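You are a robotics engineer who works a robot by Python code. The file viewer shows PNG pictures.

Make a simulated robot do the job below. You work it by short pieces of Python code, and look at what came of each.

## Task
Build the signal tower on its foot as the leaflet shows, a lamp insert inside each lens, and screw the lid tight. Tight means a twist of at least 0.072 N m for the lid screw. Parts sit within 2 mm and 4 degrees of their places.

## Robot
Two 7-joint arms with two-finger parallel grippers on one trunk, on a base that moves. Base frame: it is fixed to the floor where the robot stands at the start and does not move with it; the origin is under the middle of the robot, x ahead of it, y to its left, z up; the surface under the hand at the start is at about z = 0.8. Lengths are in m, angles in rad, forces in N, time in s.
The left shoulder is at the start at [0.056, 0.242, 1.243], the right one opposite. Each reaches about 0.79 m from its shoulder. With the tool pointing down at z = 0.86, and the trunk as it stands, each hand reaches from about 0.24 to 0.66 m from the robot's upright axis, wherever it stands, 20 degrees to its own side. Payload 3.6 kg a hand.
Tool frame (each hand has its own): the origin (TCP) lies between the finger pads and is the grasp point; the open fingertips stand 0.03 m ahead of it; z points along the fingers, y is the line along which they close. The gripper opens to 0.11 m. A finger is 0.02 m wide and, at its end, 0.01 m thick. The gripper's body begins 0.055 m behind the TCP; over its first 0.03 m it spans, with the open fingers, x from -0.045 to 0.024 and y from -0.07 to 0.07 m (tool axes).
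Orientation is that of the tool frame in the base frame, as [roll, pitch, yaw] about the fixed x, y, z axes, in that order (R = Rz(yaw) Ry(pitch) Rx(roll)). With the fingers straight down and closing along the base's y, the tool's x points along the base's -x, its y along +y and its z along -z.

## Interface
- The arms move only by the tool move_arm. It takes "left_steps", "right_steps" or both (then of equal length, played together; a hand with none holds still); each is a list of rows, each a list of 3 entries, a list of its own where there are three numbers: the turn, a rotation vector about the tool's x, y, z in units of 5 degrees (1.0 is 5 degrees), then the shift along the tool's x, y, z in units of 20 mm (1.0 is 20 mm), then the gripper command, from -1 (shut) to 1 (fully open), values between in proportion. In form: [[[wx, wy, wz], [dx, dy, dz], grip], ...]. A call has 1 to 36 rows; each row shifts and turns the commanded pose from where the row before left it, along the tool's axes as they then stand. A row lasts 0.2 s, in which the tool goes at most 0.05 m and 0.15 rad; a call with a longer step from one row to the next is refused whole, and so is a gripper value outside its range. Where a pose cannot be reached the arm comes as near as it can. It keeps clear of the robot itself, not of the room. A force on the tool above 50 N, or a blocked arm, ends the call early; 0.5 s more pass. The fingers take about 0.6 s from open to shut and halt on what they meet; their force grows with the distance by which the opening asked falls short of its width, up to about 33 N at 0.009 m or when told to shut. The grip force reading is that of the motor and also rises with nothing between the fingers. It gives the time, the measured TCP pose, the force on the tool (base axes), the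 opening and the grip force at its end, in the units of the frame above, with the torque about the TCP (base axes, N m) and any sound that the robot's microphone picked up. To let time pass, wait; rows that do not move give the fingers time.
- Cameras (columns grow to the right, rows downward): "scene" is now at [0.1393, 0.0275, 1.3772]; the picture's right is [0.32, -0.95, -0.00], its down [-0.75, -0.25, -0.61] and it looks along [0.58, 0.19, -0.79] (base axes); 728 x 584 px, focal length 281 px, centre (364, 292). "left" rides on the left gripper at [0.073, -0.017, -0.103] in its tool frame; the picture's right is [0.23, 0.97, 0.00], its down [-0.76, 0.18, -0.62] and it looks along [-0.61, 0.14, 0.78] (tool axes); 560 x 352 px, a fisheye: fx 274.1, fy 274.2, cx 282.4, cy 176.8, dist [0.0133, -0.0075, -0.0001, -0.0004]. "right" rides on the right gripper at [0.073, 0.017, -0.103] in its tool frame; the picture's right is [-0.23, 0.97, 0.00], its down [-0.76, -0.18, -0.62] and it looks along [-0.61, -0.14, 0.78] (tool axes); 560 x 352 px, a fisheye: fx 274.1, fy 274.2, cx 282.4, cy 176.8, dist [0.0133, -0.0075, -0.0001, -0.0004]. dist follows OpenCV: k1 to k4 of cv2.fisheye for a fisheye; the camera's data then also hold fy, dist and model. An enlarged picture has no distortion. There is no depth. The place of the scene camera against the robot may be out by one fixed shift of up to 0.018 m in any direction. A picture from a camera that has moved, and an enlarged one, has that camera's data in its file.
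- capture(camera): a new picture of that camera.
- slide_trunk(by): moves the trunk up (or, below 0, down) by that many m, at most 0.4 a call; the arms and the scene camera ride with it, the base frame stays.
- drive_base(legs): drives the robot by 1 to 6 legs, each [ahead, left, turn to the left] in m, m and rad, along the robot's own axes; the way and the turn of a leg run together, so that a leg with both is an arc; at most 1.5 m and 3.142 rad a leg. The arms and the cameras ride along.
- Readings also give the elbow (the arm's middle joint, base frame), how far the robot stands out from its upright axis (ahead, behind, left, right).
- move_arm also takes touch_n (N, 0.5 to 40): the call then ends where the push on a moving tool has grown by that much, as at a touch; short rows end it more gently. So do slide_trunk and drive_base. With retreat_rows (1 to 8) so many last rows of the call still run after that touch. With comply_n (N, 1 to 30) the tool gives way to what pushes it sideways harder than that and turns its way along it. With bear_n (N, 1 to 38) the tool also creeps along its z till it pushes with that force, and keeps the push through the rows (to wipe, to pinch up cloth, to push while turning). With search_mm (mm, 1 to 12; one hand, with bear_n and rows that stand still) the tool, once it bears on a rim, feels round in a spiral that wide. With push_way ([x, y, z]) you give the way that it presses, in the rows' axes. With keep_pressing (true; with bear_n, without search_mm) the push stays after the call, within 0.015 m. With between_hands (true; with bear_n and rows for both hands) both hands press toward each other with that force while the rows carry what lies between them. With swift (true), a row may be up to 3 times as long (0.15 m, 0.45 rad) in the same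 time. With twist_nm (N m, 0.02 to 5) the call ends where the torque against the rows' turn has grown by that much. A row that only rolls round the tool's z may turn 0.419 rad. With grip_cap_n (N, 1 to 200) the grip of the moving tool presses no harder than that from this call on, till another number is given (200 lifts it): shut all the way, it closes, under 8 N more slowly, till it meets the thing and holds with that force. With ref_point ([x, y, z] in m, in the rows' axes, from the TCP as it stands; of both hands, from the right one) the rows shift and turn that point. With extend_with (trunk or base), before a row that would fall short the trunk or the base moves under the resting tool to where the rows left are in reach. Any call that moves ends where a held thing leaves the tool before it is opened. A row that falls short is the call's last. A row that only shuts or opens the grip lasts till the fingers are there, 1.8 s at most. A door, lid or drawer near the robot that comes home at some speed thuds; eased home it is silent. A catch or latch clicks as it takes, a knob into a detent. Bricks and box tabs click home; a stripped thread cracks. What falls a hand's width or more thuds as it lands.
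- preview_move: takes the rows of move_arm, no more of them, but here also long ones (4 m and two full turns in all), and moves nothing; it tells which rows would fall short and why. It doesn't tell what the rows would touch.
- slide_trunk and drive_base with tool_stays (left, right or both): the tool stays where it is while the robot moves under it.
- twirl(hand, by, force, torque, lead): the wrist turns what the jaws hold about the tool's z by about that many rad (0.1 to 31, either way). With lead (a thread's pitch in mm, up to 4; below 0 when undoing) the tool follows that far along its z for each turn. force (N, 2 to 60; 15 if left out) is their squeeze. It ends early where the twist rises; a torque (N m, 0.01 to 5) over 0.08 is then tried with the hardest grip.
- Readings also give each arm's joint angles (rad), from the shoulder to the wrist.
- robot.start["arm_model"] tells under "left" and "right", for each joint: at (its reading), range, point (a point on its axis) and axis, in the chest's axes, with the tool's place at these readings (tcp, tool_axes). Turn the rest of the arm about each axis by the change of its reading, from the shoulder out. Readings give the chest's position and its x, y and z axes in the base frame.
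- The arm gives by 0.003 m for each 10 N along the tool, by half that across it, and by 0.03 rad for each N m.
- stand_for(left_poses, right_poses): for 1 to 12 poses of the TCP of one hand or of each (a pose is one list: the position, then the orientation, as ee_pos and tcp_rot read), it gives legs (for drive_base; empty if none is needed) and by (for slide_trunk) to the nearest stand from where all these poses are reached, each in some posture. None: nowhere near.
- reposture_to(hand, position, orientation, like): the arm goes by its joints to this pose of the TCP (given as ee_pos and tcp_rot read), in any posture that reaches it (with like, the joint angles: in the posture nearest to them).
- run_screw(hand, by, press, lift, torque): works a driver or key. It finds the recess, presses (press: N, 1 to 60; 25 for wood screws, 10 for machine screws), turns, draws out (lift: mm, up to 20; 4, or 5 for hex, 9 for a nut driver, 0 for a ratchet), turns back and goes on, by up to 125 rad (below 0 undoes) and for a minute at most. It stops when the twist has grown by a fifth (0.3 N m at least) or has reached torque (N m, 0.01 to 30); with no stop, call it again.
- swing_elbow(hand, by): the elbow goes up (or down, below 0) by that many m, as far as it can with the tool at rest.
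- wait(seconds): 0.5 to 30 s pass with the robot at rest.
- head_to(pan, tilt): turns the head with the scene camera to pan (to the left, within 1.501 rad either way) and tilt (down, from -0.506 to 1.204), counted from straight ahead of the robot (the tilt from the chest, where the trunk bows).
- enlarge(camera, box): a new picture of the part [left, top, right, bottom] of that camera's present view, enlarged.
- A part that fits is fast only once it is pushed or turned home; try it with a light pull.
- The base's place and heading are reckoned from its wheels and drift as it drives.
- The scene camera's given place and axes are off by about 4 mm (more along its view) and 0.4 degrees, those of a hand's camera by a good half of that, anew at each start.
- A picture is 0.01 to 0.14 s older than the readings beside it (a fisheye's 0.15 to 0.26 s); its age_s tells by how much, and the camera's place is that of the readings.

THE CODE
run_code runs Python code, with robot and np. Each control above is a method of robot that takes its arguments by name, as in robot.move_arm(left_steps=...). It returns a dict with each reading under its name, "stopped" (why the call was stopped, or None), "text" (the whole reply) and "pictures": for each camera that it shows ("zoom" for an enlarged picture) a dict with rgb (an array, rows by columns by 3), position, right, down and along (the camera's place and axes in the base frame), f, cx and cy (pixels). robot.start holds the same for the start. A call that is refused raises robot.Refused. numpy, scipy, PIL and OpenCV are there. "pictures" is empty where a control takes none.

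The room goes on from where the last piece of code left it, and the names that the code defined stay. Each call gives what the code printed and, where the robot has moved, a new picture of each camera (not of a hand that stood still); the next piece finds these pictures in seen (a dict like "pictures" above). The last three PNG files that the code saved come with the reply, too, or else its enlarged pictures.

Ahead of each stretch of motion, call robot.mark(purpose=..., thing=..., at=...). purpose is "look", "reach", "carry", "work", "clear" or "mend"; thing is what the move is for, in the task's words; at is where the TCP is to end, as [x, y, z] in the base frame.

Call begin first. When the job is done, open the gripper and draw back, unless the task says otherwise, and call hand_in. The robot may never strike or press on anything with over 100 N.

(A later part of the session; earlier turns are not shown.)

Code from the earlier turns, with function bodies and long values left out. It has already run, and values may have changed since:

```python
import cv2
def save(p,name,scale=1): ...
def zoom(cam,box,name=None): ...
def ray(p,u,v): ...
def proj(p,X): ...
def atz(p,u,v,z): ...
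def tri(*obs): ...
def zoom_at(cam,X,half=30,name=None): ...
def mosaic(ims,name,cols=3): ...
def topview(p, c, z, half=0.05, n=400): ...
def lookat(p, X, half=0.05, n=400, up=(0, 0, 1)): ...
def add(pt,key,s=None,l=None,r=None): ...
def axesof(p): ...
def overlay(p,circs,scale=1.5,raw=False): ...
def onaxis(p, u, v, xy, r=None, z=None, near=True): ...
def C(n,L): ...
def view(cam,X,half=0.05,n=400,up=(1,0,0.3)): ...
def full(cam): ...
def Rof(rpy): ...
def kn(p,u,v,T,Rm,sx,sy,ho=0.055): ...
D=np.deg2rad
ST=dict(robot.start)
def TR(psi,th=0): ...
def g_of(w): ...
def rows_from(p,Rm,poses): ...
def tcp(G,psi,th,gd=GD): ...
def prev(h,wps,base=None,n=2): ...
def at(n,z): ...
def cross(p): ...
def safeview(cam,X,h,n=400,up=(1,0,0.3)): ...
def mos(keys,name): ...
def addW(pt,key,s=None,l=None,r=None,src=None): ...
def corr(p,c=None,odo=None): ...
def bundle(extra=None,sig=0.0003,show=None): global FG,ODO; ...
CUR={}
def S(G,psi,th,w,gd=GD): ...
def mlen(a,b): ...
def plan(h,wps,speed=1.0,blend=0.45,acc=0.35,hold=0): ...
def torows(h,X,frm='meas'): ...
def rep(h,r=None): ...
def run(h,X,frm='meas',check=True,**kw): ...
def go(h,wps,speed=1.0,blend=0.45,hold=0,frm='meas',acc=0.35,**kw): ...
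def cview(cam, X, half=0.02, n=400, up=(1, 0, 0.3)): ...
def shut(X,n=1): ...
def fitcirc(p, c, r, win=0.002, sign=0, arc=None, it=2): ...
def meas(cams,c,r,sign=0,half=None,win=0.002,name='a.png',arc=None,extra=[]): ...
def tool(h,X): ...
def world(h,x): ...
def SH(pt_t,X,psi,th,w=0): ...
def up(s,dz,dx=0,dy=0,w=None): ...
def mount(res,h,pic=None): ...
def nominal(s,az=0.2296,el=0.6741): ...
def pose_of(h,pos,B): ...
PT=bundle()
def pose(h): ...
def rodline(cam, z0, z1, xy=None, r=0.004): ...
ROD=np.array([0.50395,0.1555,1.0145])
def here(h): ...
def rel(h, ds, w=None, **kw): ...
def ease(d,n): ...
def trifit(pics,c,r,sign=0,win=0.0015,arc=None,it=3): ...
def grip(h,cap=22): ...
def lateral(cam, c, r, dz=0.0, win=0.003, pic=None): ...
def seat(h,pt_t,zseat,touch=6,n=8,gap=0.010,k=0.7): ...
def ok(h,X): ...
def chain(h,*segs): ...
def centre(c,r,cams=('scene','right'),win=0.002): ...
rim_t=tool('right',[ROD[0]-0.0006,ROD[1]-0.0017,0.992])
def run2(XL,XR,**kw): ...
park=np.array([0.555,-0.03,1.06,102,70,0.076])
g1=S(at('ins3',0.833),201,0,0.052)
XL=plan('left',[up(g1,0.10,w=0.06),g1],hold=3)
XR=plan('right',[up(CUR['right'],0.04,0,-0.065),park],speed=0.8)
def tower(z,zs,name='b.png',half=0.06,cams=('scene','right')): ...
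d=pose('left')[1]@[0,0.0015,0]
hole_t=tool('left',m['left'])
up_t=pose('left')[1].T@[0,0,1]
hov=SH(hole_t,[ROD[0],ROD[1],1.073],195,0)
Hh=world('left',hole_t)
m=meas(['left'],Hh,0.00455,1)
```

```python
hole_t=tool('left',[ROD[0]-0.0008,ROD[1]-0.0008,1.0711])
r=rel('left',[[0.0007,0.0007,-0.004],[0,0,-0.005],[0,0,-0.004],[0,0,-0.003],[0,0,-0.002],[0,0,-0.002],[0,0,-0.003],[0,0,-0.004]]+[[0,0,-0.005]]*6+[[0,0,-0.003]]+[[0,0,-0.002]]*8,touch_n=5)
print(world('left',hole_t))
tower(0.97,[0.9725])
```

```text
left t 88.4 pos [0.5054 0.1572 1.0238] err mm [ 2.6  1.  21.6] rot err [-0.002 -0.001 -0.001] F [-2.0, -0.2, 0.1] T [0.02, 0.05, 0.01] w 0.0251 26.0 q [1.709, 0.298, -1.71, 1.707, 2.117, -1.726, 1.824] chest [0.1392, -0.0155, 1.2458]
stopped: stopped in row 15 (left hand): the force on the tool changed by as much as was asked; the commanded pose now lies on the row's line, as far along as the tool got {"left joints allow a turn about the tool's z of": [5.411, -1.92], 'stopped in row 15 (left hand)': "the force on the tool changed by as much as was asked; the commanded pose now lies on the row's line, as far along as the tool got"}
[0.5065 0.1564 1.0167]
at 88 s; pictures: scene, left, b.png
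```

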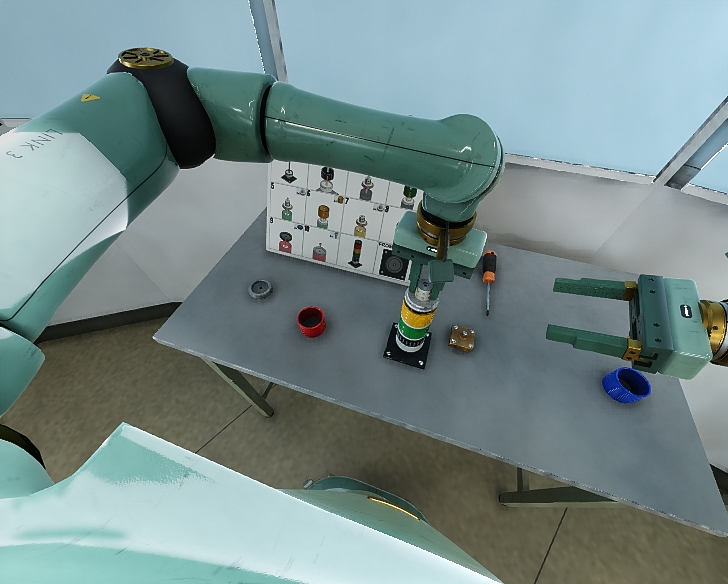

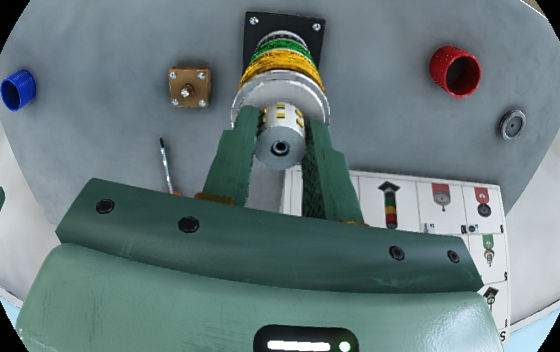

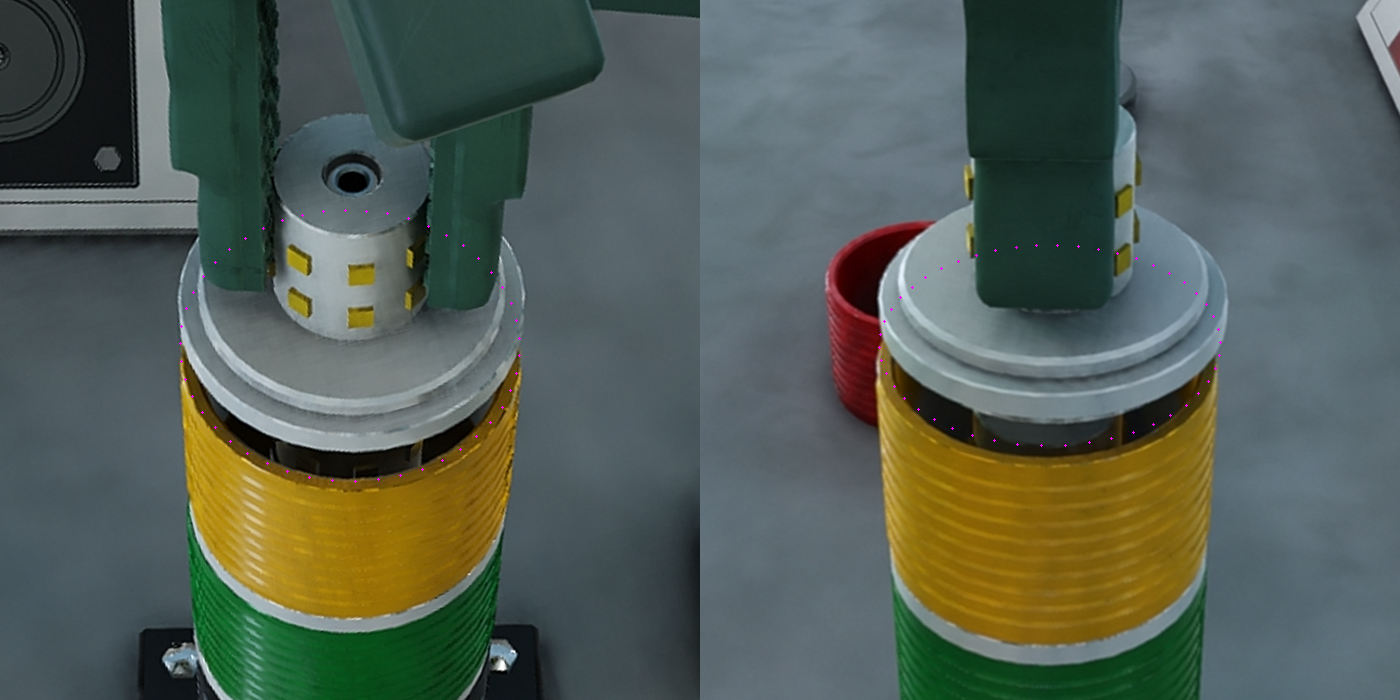

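```python
r=rel('left',[[-0.001,-0.0002,-0.001],[-0.0005,0,-0.002]]+[[0,0,-0.002]]*9,touch_n=6)
print(world('left',hole_t))
tower(0.97,[0.9725])
```

```text
left t 90.6 pos [0.5038 0.1562 1.014 ] err mm [-0.1 -0.8 11.3] rot err [-0.003 -0.005 -0.001] F [3.2, -0.6, -0.4] T [-0.01, -0.04, 0.0] w 0.0251 25.9 q [1.691, 0.302, -1.717, 1.716, 2.087, -1.709, 1.824] chest [0.1398, -0.0172, 1.2453]
stopped: stopped in row 8 (left hand): the force on the tool changed by as much as was asked; the commanded pose now lies on the row's line, as far along as the tool got {"left joints allow a turn about the tool's z of": [5.411, -1.92], 'stopped in row 8 (left hand)': "the force on the tool changed by as much as was asked; the commanded pose now lies on the row's line, as far along as the tool got"}
[0.5049 0.1554 1.007 ]
at 91 s; pictures: scene, left, b.png
```

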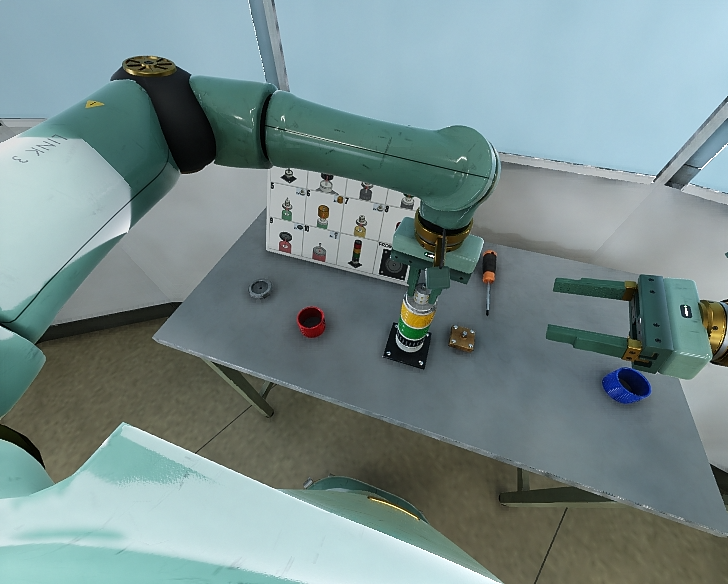

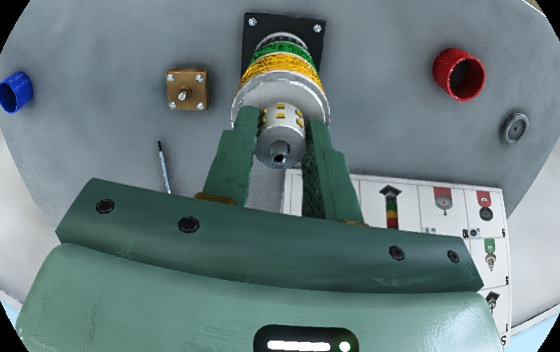

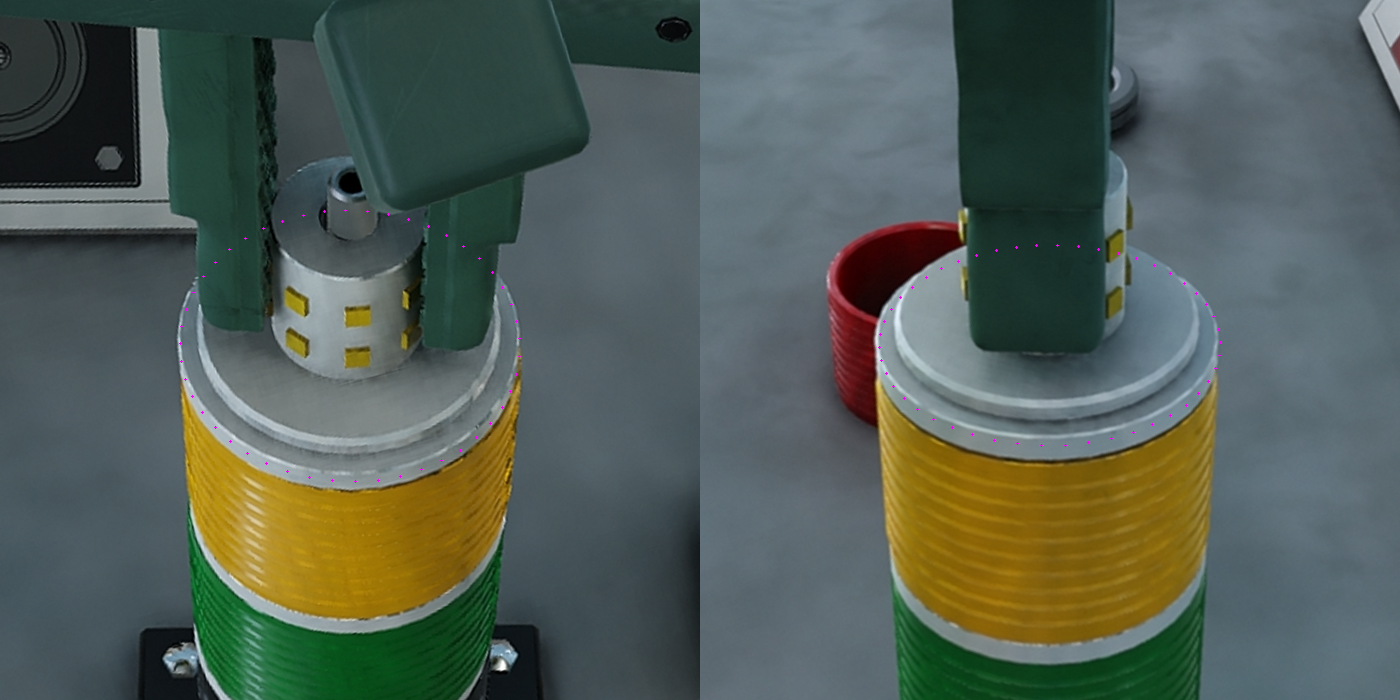

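```python
robot.mark(purpose='work',thing='third lamp insert',at=[0.5043,0.156,1.011])
r=rel('left',[[0.0006,0,-0.0005]]+[[0,0,-0.0012]]*9,touch_n=9)
print(world('left',hole_t))
tower(0.97,[0.9725])
```

```text
left t 92.1 pos [0.504  0.1561 1.0151] err mm [-0.4 -0.1 12.4] rot err [ 0.002 -0.002 -0.001] F [0.8, 1.1, 1.4] T [0.1, -0.01, 0.01] w 0.0251 25.7 q [1.691, 0.297, -1.719, 1.709, 2.091, -1.71, 1.824] chest [0.1408, -0.0144, 1.2447]
stopped: stopped in row 5 (left hand): the force on the tool changed by as much as was asked; the commanded pose now lies on the row's line, as far along as the tool got {"left joints allow a turn about the tool's z of": [5.411, -1.92], 'stopped in row 5 (left hand)': "the force on the tool changed by as much as was asked; the commanded pose now lies on the row's line, as far along as the tool got"}
[0.5051 0.1554 1.0081]
at 92 s; pictures: scene, b.png
```

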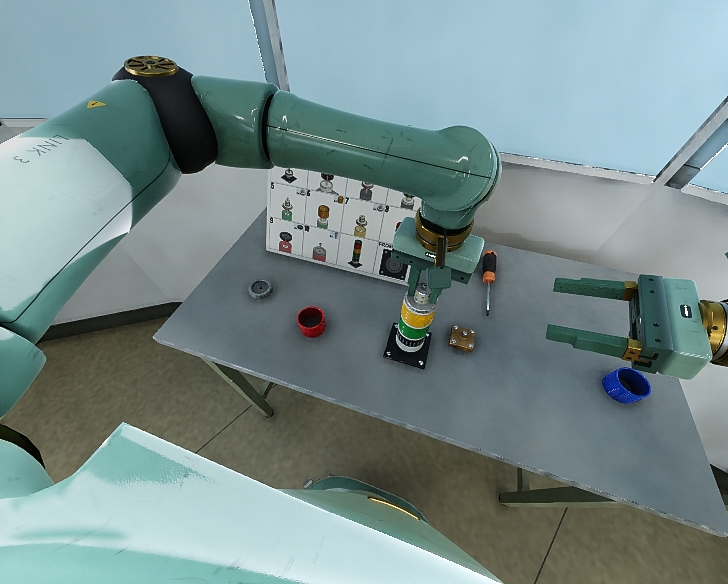

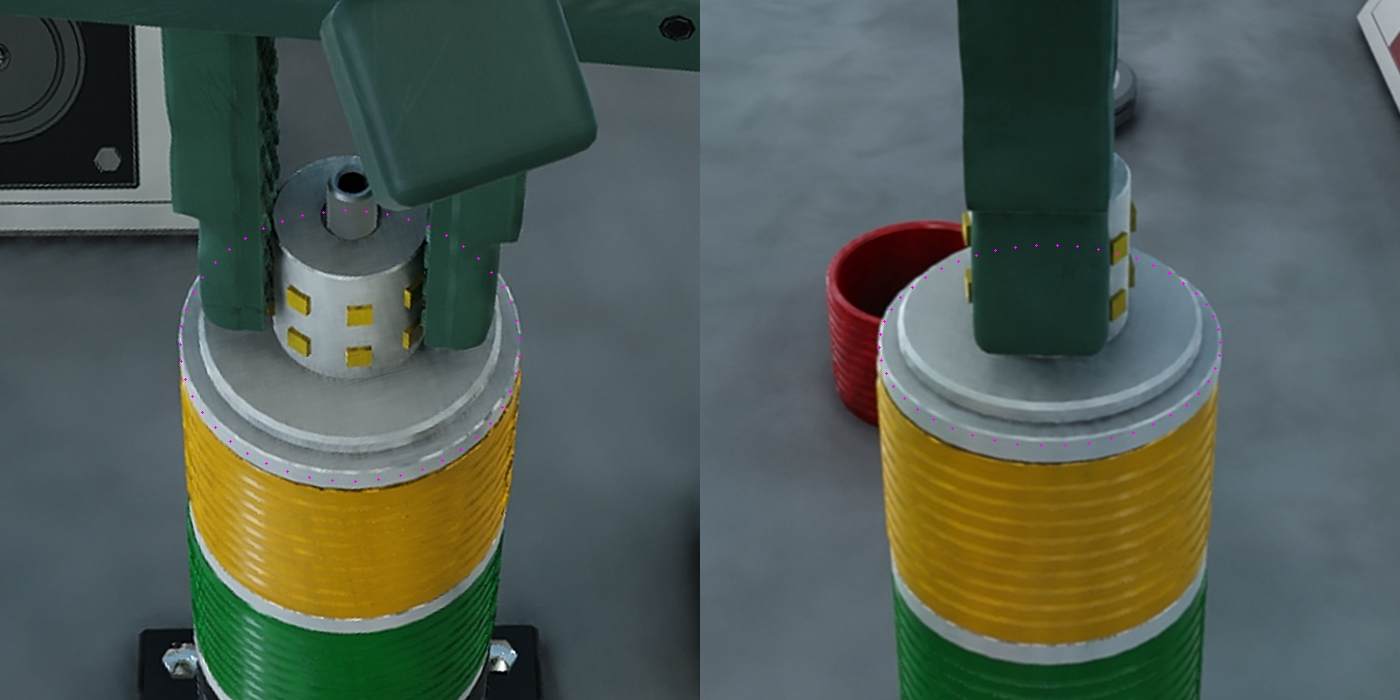

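```python
def unwrap(cam,z0,z1,r=0.029,ppm=7,span=70,seg=0.05):
    out=[]
    for a in np.arange(z1,z0+1e-6,-seg):
        p=cview(cam,[ROD[0],ROD[1],a-seg/2-0.012],0.05,900,(0,0,1)); q=corr(p)
        d=q['position'][:2]-ROD[:2]; t0=np.arctan2(d[1],d[0]); T,Z=np.meshgrid(t0+D(np.linspace(-span,span,400)),a-np.arange(int(round(seg*1000*ppm)))/1000/ppm)
        uv=proj(q,np.c_[ROD[0]+r*np.cos(T.ravel()),ROD[1]+r*np.sin(T.ravel()),Z.ravel()]).astype(np.float32)
        out.append(cv2.remap(p['rgb'],uv[:,0].reshape(T.shape),uv[:,1].reshape(T.shape),cv2.INTER_CUBIC))
    im=np.ascontiguousarray(np.vstack(out))
    for k in range(int(round(z0*1000)),int(round(z1*1000))+1,5):
        y=int(round((z1*1000-k)*ppm)); cv2.line(im,(195,y),(205,y),(255,0,255),1)
        if k%10==0: cv2.putText(im,str(k),(210,y+4),0,0.4,(255,0,255),1)
    return im
mosaic([unwrap(c,0.84,0.99) for c in('scene','right')],'a.png')
```

```text
at 92 s; pictures: a.png
```

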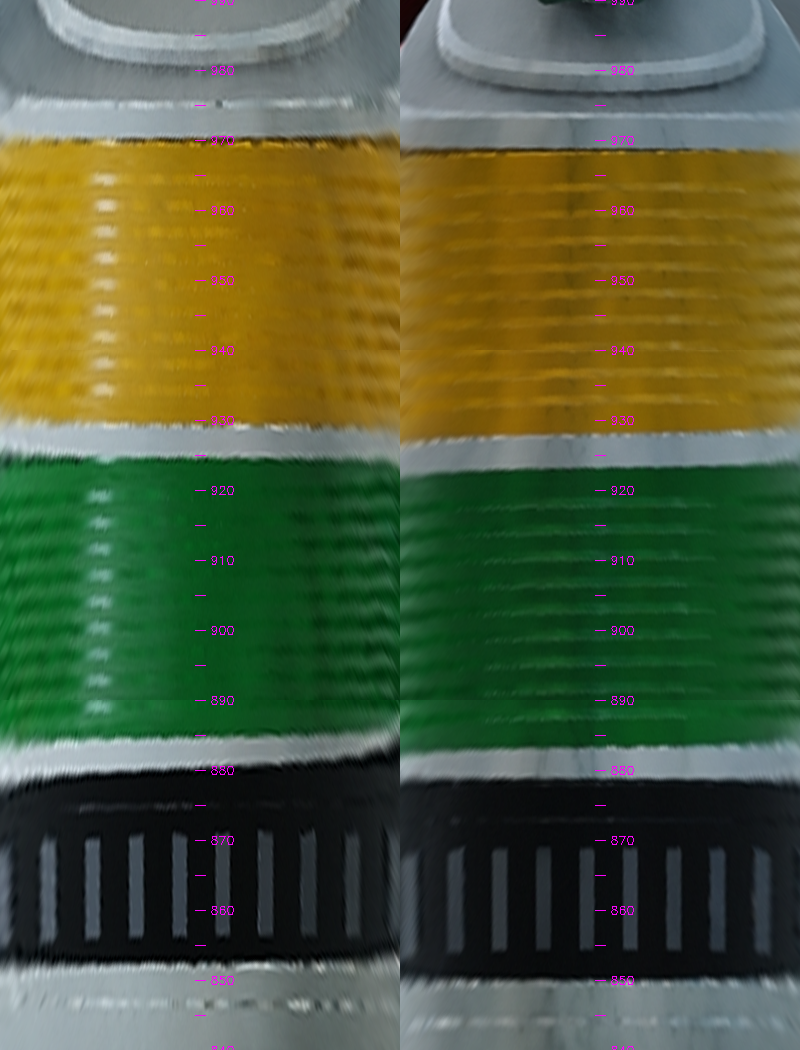

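```python
robot.mark(purpose='clear',thing='third lamp insert',at=list(map(float,CUR['left'][:3]+[0,0,0.065])))
r=rel('left',[[0,0,0]],w=0.045)
g1=S(at('red',0.829),201,0,0.082)
robot.mark(purpose='reach',thing='red lens',at=list(map(float,g1[:3])))
r=go('left',[up(CUR['left'],0.065),up(CUR['left'],0.06,-0.045,0.08,w=0.06),up(g1,0.10),g1],hold=3)
m=meas(['left','scene'],PT['red'],0.026,1,win=0.003); print(tool('left',m['left']))
mosaic([unwrap(c,0.84,0.99) for c in('scene','right')],'b.png')
```

```text
left t 92.7 pos [0.504  0.1556 1.0151] err mm [ 0.  -0.5 -0. ] rot err [ 0.002 -0.002 -0.001] F [0.0, -0.8, 0.0] T [-0.02, 0.01, -0.06] w 0.0449 0.0 q [1.691, 0.295, -1.721, 1.709, 2.091, -1.71, 1.826] chest [0.1409, -0.0144, 1.2447]
stopped: None {'left_mean force': [-0.08, 0.29, 0.59], 'right_mean force': [-0.14, 0.24, 0.01], "left joints allow a turn about the tool's z of": [5.411, -1.92]}
left t 95.8 pos [0.4023 0.3501 0.8449] err mm [ 0.   1.4 -0.1] rot err [-0.002  0.001  0.003] F [-0.2, 1.1, 0.1] T [-0.01, -0.03, 0.02] w 0.0825 0.0 q [1.292, 0.869, -1.763, 1.827, 1.587, -1.396, 1.454] chest [0.1405, -0.016, 1.2444]
stopped: None {'left_mean force': [0.27, 0.52, -0.06], 'right_mean force': [0.49, -0.14, 0.18], "left joints allow a turn about the tool's z of": [4.363, -1.571]}
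left [0.4026 0.3509 0.8422] r 25.83 res 0.05
scene [0.4015 0.3487 0.8422] r 25.77 res 0.19
tri [0.4031 0.351  0.8397] [1.01, 1.01]
[-0.0006  0.0007  0.0026]
at 96 s; pictures: scene, left, a.png, b.png
```

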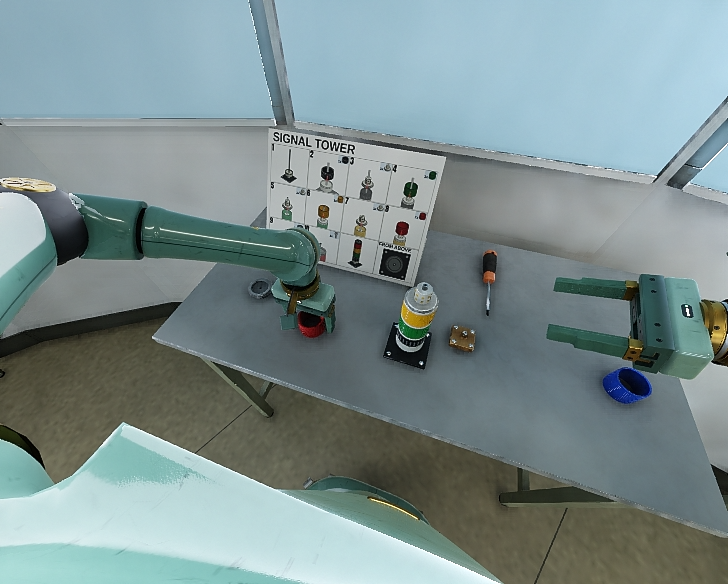

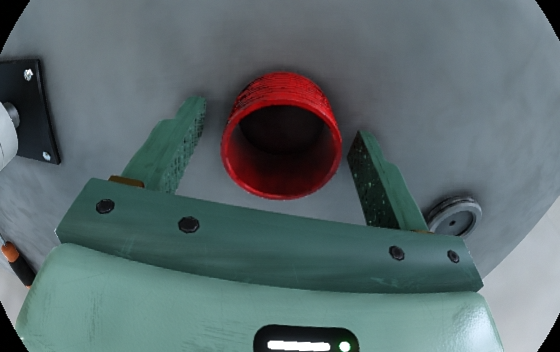

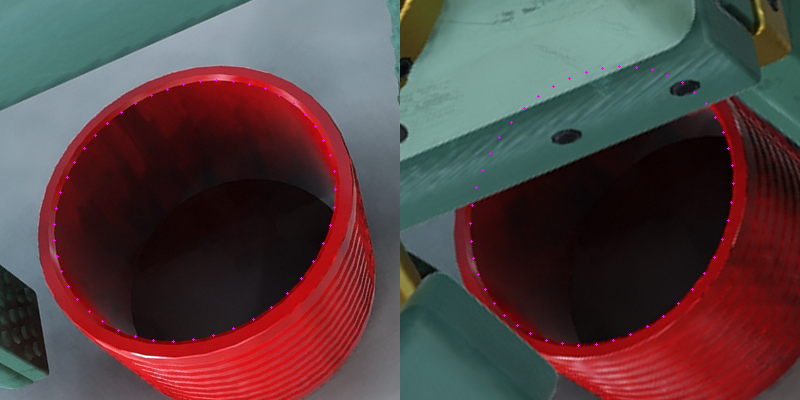

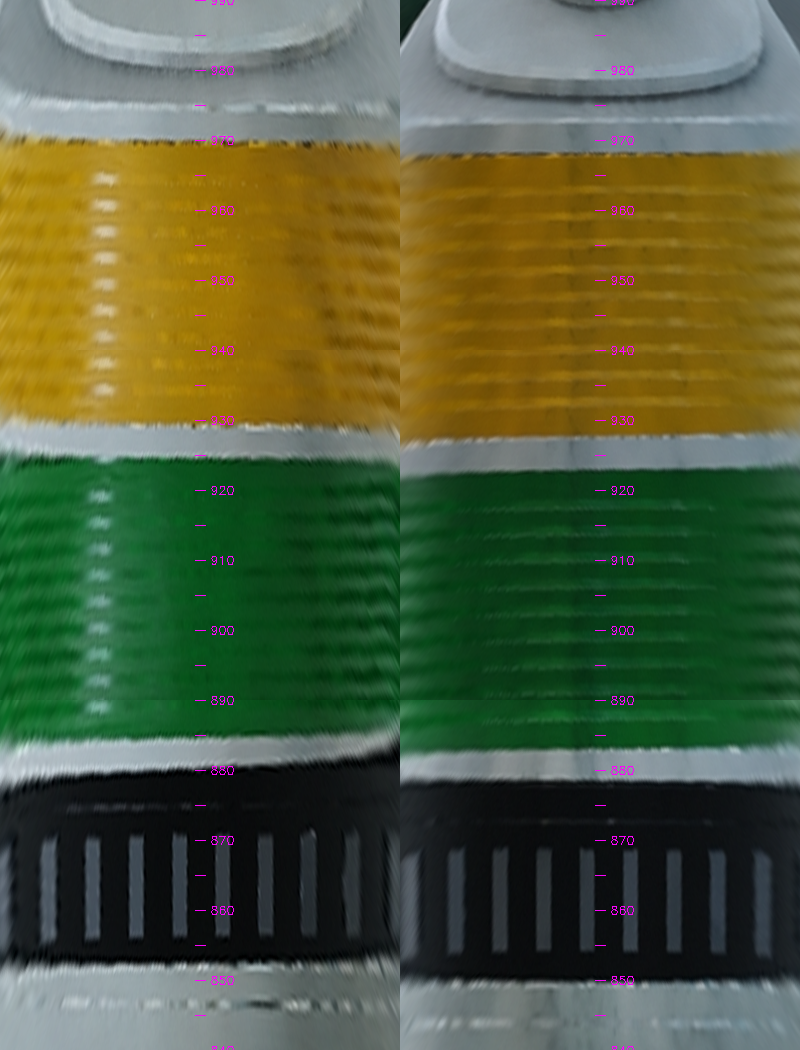

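```python
r=grip('left',28)
m=meas(['left'],world('left',[-0.0006,0,0.0026]),0.026,1,name=None); rim_t=tool('left',m['left']); up_t=pose('left')[1].T@[0,0,1]; print(rim_t,up_t)
assert 0.052<ST['left_grip_width']<0.062
hov=SH(rim_t,[ROD[0],ROD[1],1.085],201,0); low=SH(rim_t,[ROD[0],ROD[1],1.038],201,0)
robot.mark(purpose='carry',thing='red lens',at=[float(hov[0]),float(hov[1]),1.017])
r=go('left',[up(CUR['left'],0.11),up(hov,0,-0.045,0.085),hov,low],hold=3)
Hh=world('left',rim_t); print(Hh,'axis',pose('left')[1]@up_t)
m=meas(['left'],Hh,0.026,1); print(tool('left',m['left']))
c1=centre(Hh-[0,0,0.035],0.029,win=0.003); c0=centre([*ROD[:2],0.972],0.029)
tower(1.0,[])
```

```text
left t 97.1 pos [0.4023 0.35   0.8449] err mm [ 0.  -0.1  0. ] rot err [-0.002  0.001  0.004] F [-0.1, 0.5, 1.6] T [0.01, -0.05, -0.02] w 0.0566 25.6 q [1.292, 0.869, -1.761, 1.827, 1.587, -1.396, 1.454] chest [0.1405, -0.0161, 1.2444]
stopped: None {'left_mean force': [0.25, 0.18, 0.77], 'right_mean force': [-0.14, 0.18, 0.12], "left joints allow a turn about the tool's z of": [4.363, -1.571]}
left [0.4028 0.3502 0.8423] r 25.78 res 0.06
[-0.0005  0.      0.0026] [ 0.0021 -0.0018 -1.    ]
left t 100.4 pos [0.5027 0.1555 1.0392] err mm [-0.8  0.3 -1.4] rot err [-0.005  0.001 -0.005] F [-0.1, 0.0, -0.9] T [0.02, 0.04, 0.01] w 0.0566 25.9 q [1.763, 0.302, -1.721, 1.721, 2.166, -1.721, 1.925] chest [0.1406, -0.0161, 1.2444]
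stopped: None {'left_mean force': [0.2, -0.03, -0.51], 'right_mean force': [0.11, -0.1, 0.07], "left joints allow a turn about the tool's z of": [5.411, -1.745]}
[0.5032 0.1557 1.0366] axis [-0.0006  0.0027  1.    ]
left [0.5029 0.1557 1.0366] r 26.00 res 0.13
[-0.0003  0.0001  0.0026]
scene n [-0.3427  0.9394] offset from rod -0.82 mm, width 58.3
right n [-0.9507 -0.3101] offset from rod 0.46 mm, width 58.3
offset from rod mm [-0.1756 -0.9379]
scene n [-0.3412  0.94  ] offset from rod -0.23 mm, width 58.4
right n [-0.9515 -0.3077] offset from rod 0.35 mm, width 58.5
offset from rod mm [-0.2564 -0.3404]
at 100 s; pictures: scene, left, a.png, b.png
```

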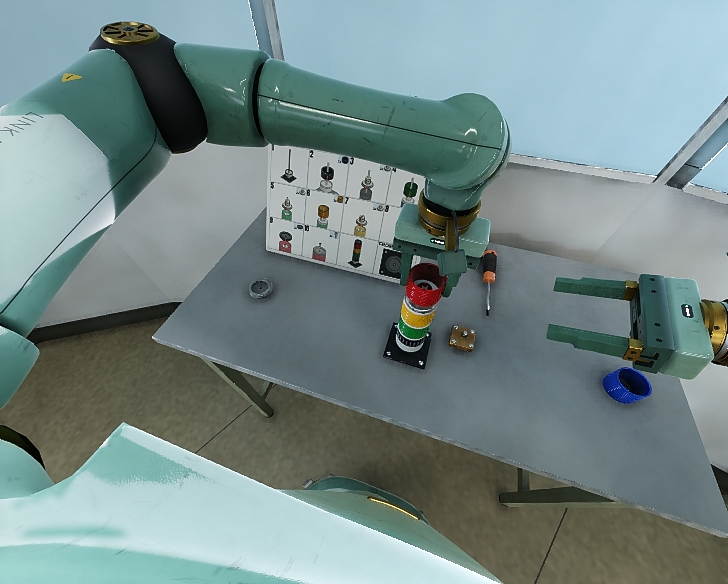

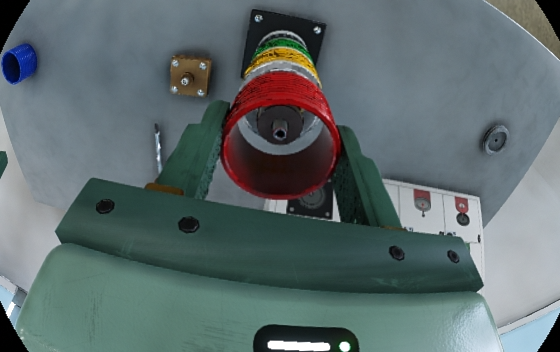

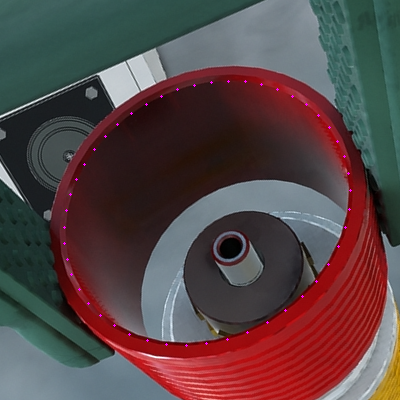

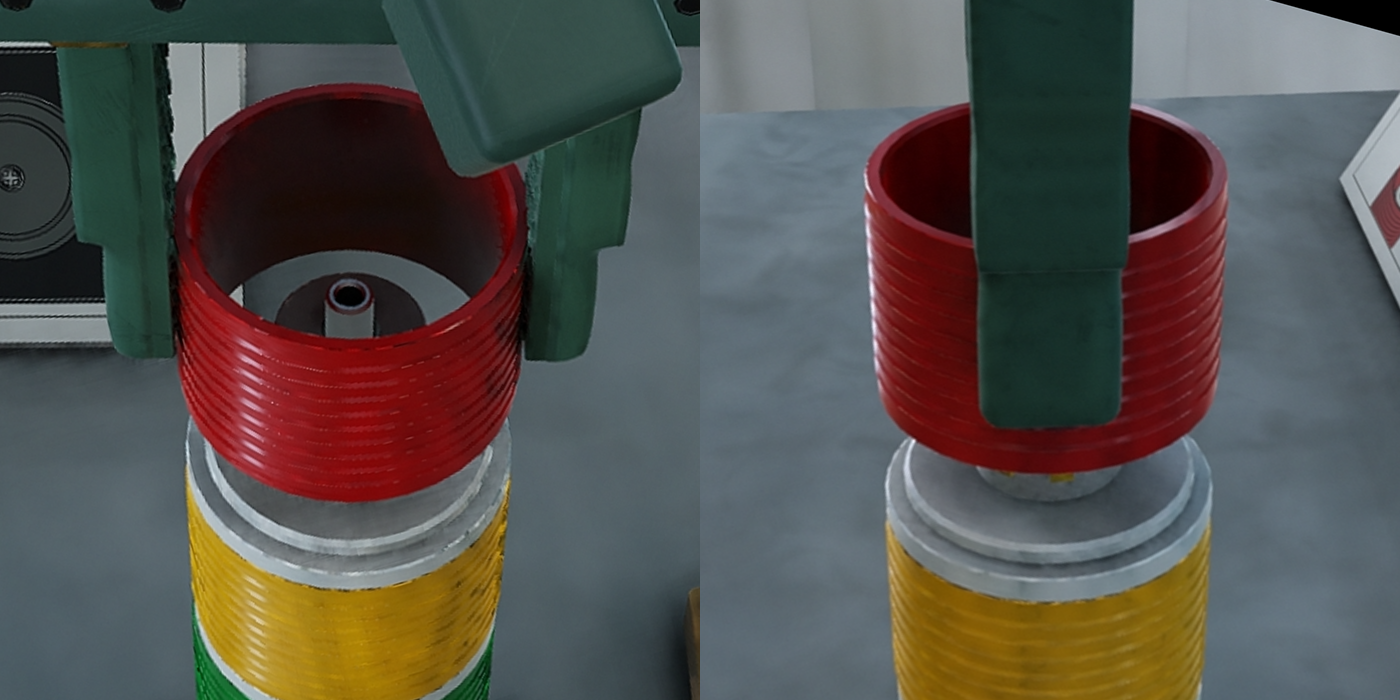

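```python
r=rel('left',[[0,0.0005,-0.004],[0,0,-0.005],[0,0,-0.004],[0,0,-0.003]]+[[0,0,-0.002]]*8,touch_n=7); print(world('left',rim_t))
mosaic([unwrap(c,0.92,1.02) for c in('scene','right')],'a.png'); tower(0.99,[1.0145])
```

```text
left t 102.9 pos [0.5038 0.1567 1.0188] err mm [ 1.1  0.7 11.6] rot err [-0.005  0.001 -0.006] F [1.1, 1.5, 3.1] T [0.07, 0.02, -0.02] w 0.0566 26.5 q [1.721, 0.293, -1.738, 1.712, 2.11, -1.693, 1.916] chest [0.1404, -0.016, 1.2443]
stopped: stopped in row 10 (left hand): the force on the tool changed by as much as was asked; the commanded pose now lies on the row's line, as far along as the tool got {"left joints allow a turn about the tool's z of": [5.411, -1.745], 'stopped in row 10 (left hand)': "the force on the tool changed by as much as was asked; the commanded pose now lies on the row's line, as far along as the tool got"}
[0.5043 0.157  1.0162]
at 103 s; pictures: scene, left, a.png, b.png
```

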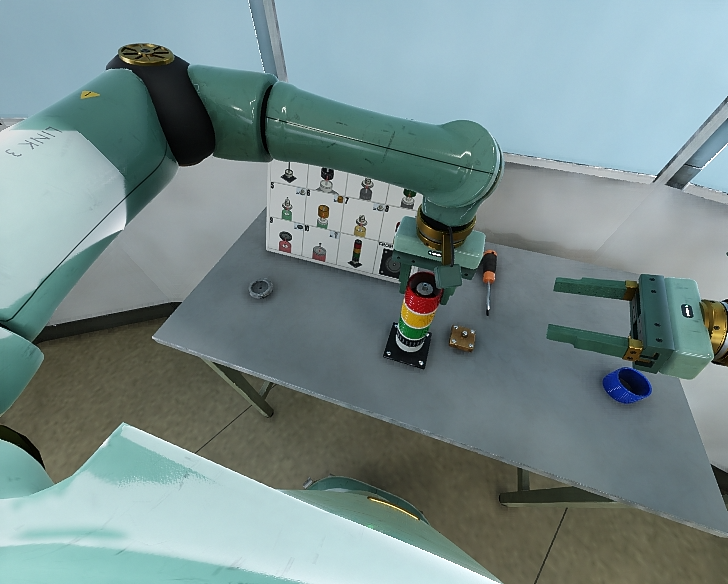

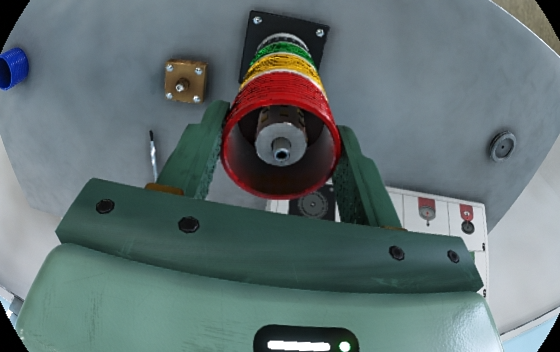

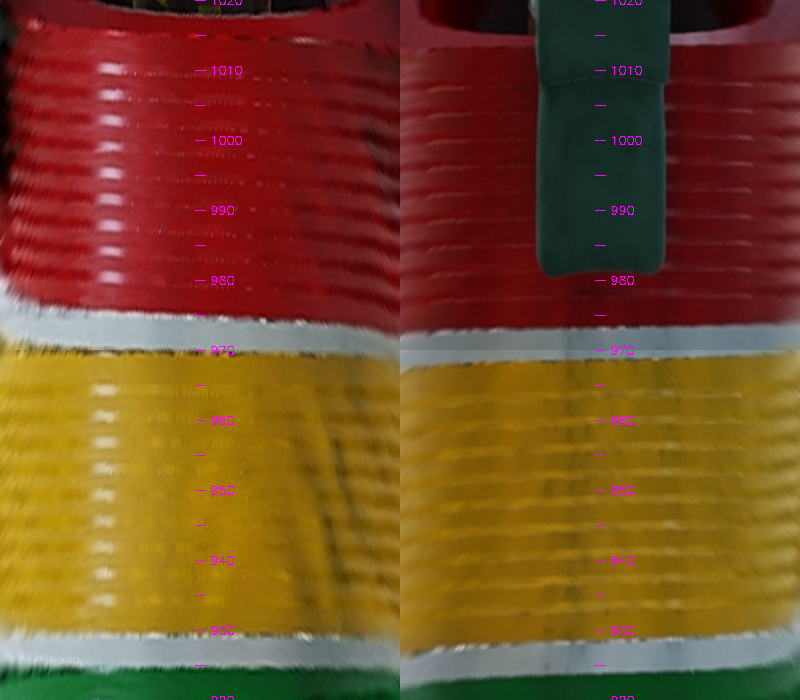

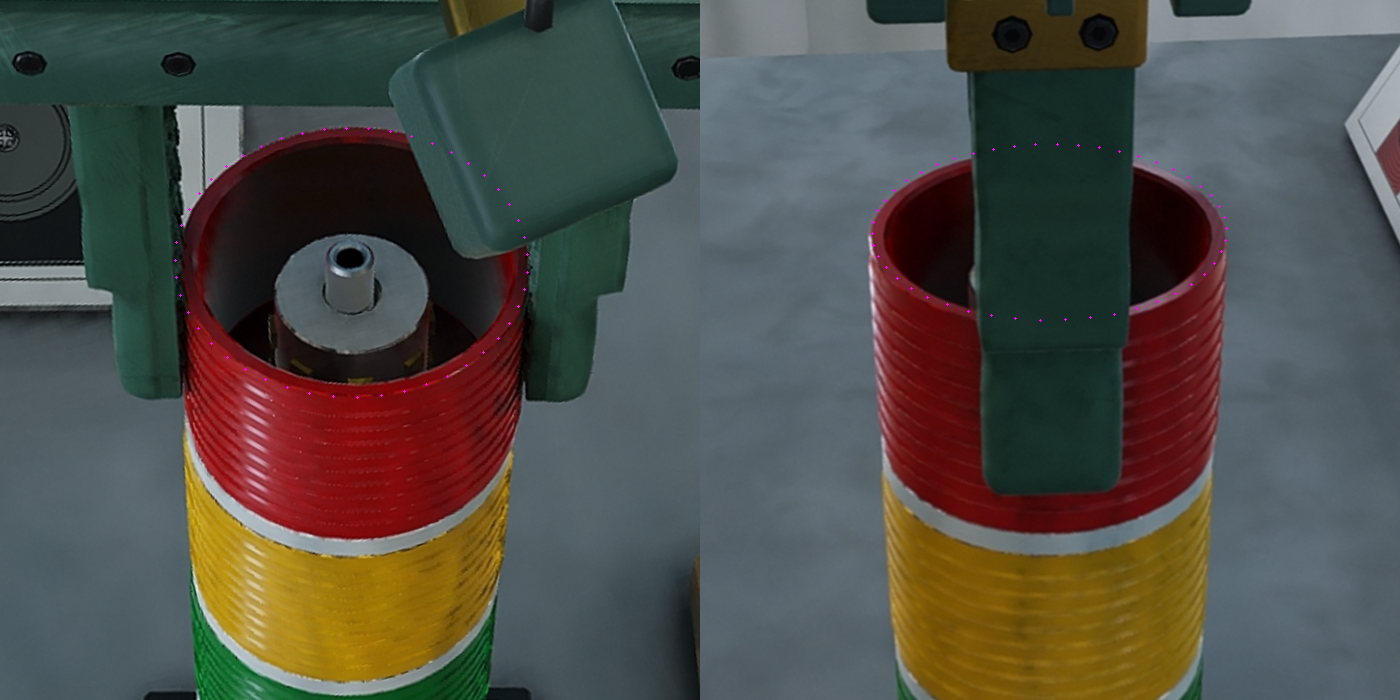

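```python
robot.mark(purpose='clear',thing='red lens',at=list(map(float,CUR['left'][:3]+[0,0,0.06])))
r=rel('left',[[0,0,0]],w=0.078)
g1=np.array([0.3925,0.5237,0.85,201,0,0.078])
robot.mark(purpose='reach',thing='lid',at=[0.3925,0.5237,0.835])
r=go('left',[up(CUR['left'],0.062),up(CUR['left'],0.058,-0.035,0.10),up(g1,0.08),g1],hold=3)
m=meas(['left','scene'],[0.3928,0.5241,0.811],0.0025,1,win=0.0025); print(tool('left',m['left']))
LV=[cview('left',[0.3928,0.5241,0.811],0.036,700,(0,0,1)),cview('right',[0.3928,0.5241,0.811],0.06,700,(0,0,1)),cview('scene',[0.3928,0.5241,0.811],0.06,700,(0,0,1))]
mosaic(LV,'b.png'); tower(0.99,[1.0145],'c.png')
```

```text
left t 103.4 pos [0.5031 0.1546 1.0169] err mm [-0.7 -2.2 -1.9] rot err [-0.002  0.002 -0.006] F [0.4, 0.2, 0.5] T [-0.01, -0.01, -0.01] w 0.0775 0.1 q [1.721, 0.291, -1.738, 1.712, 2.11, -1.691, 1.918] chest [0.1406, -0.0161, 1.2443]
stopped: None {'left_mean force': [0.33, 0.62, 0.62], 'right_mean force': [-0.2, -0.07, -0.24], "left joints allow a turn about the tool's z of": [5.411, -1.745]}
left t 107.1 pos [0.3913 0.5236 0.8501] err mm [-1.2 -0.1  0.1] rot err [-0.002 -0.004  0.001] F [0.7, -0.8, -0.5] T [-0.01, 0.03, 0.02] w 0.0775 0.1 q [1.285, 1.052, -1.679, 1.457, 1.78, -1.302, 0.812] chest [0.1405, -0.0159, 1.2444]
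stopped: None {'left_mean force': [-0.27, 0.11, -0.42], 'right_mean force': [-0.26, 0.24, -0.02], "left joints allow a turn about the tool's z of": [3.84, -2.094]}
left [0.3929 0.5248 0.811 ] r 2.99 res 0.02
scene [0.3919 0.5226 0.811 ] r 2.98 res 0.05
tri [0.3934 0.5254 0.8082] [0.63, 0.63]
[-0.0017  0.0006  0.0391]
at 107 s; pictures: scene, left, a.png, c.png
```

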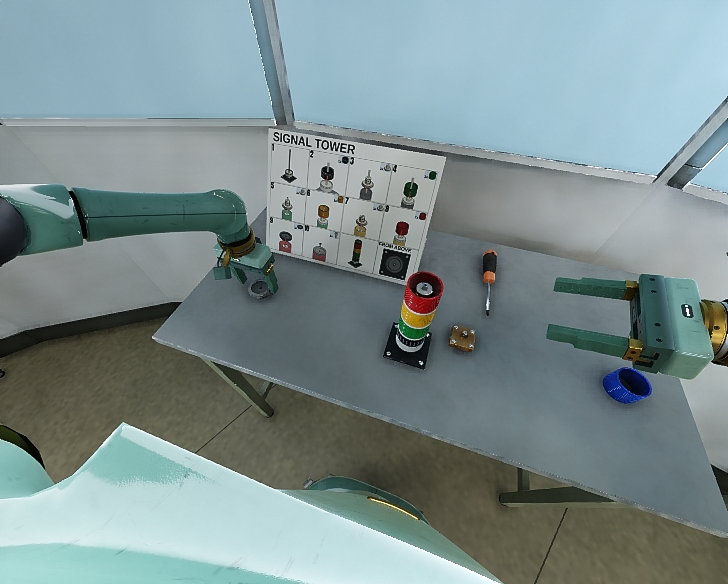

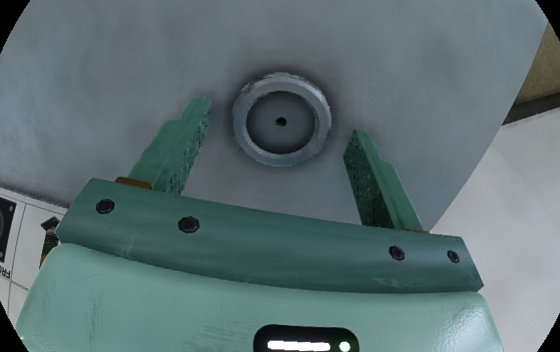

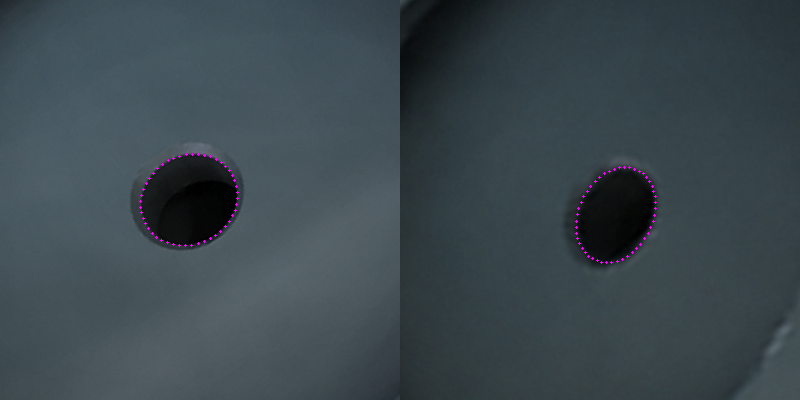

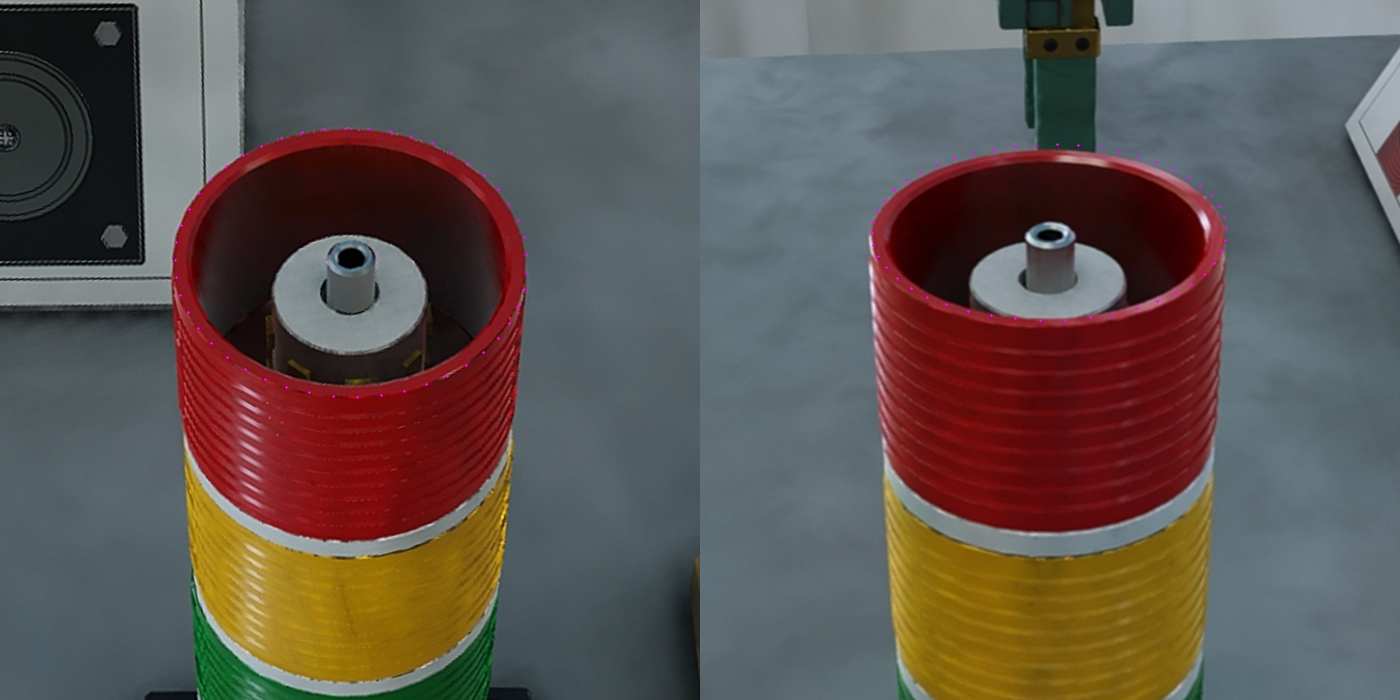

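```python
LV[0]=cview('left',[0.3929,0.5248,0.811],0.034,1000,(0,0,1))
LV[2]=cview('scene',[0.3919,0.5226,0.811],0.05,1000,(0,0,1))
def prof(xy,L): return [(xy[0],xy[1],z,r) for z,r in L]
LP=[(0.811,0.003),(0.8175,0.0218),(0.8175,0.0275),(0.8115,0.020),(0.8065,0.0292)]
mosaic([overlay(LV[0],prof([0.3929,0.5248],LP),1),overlay(LV[2],prof([0.3919,0.5226],LP),1)],'a.png')
```

```text
at 107 s; pictures: a.png
```

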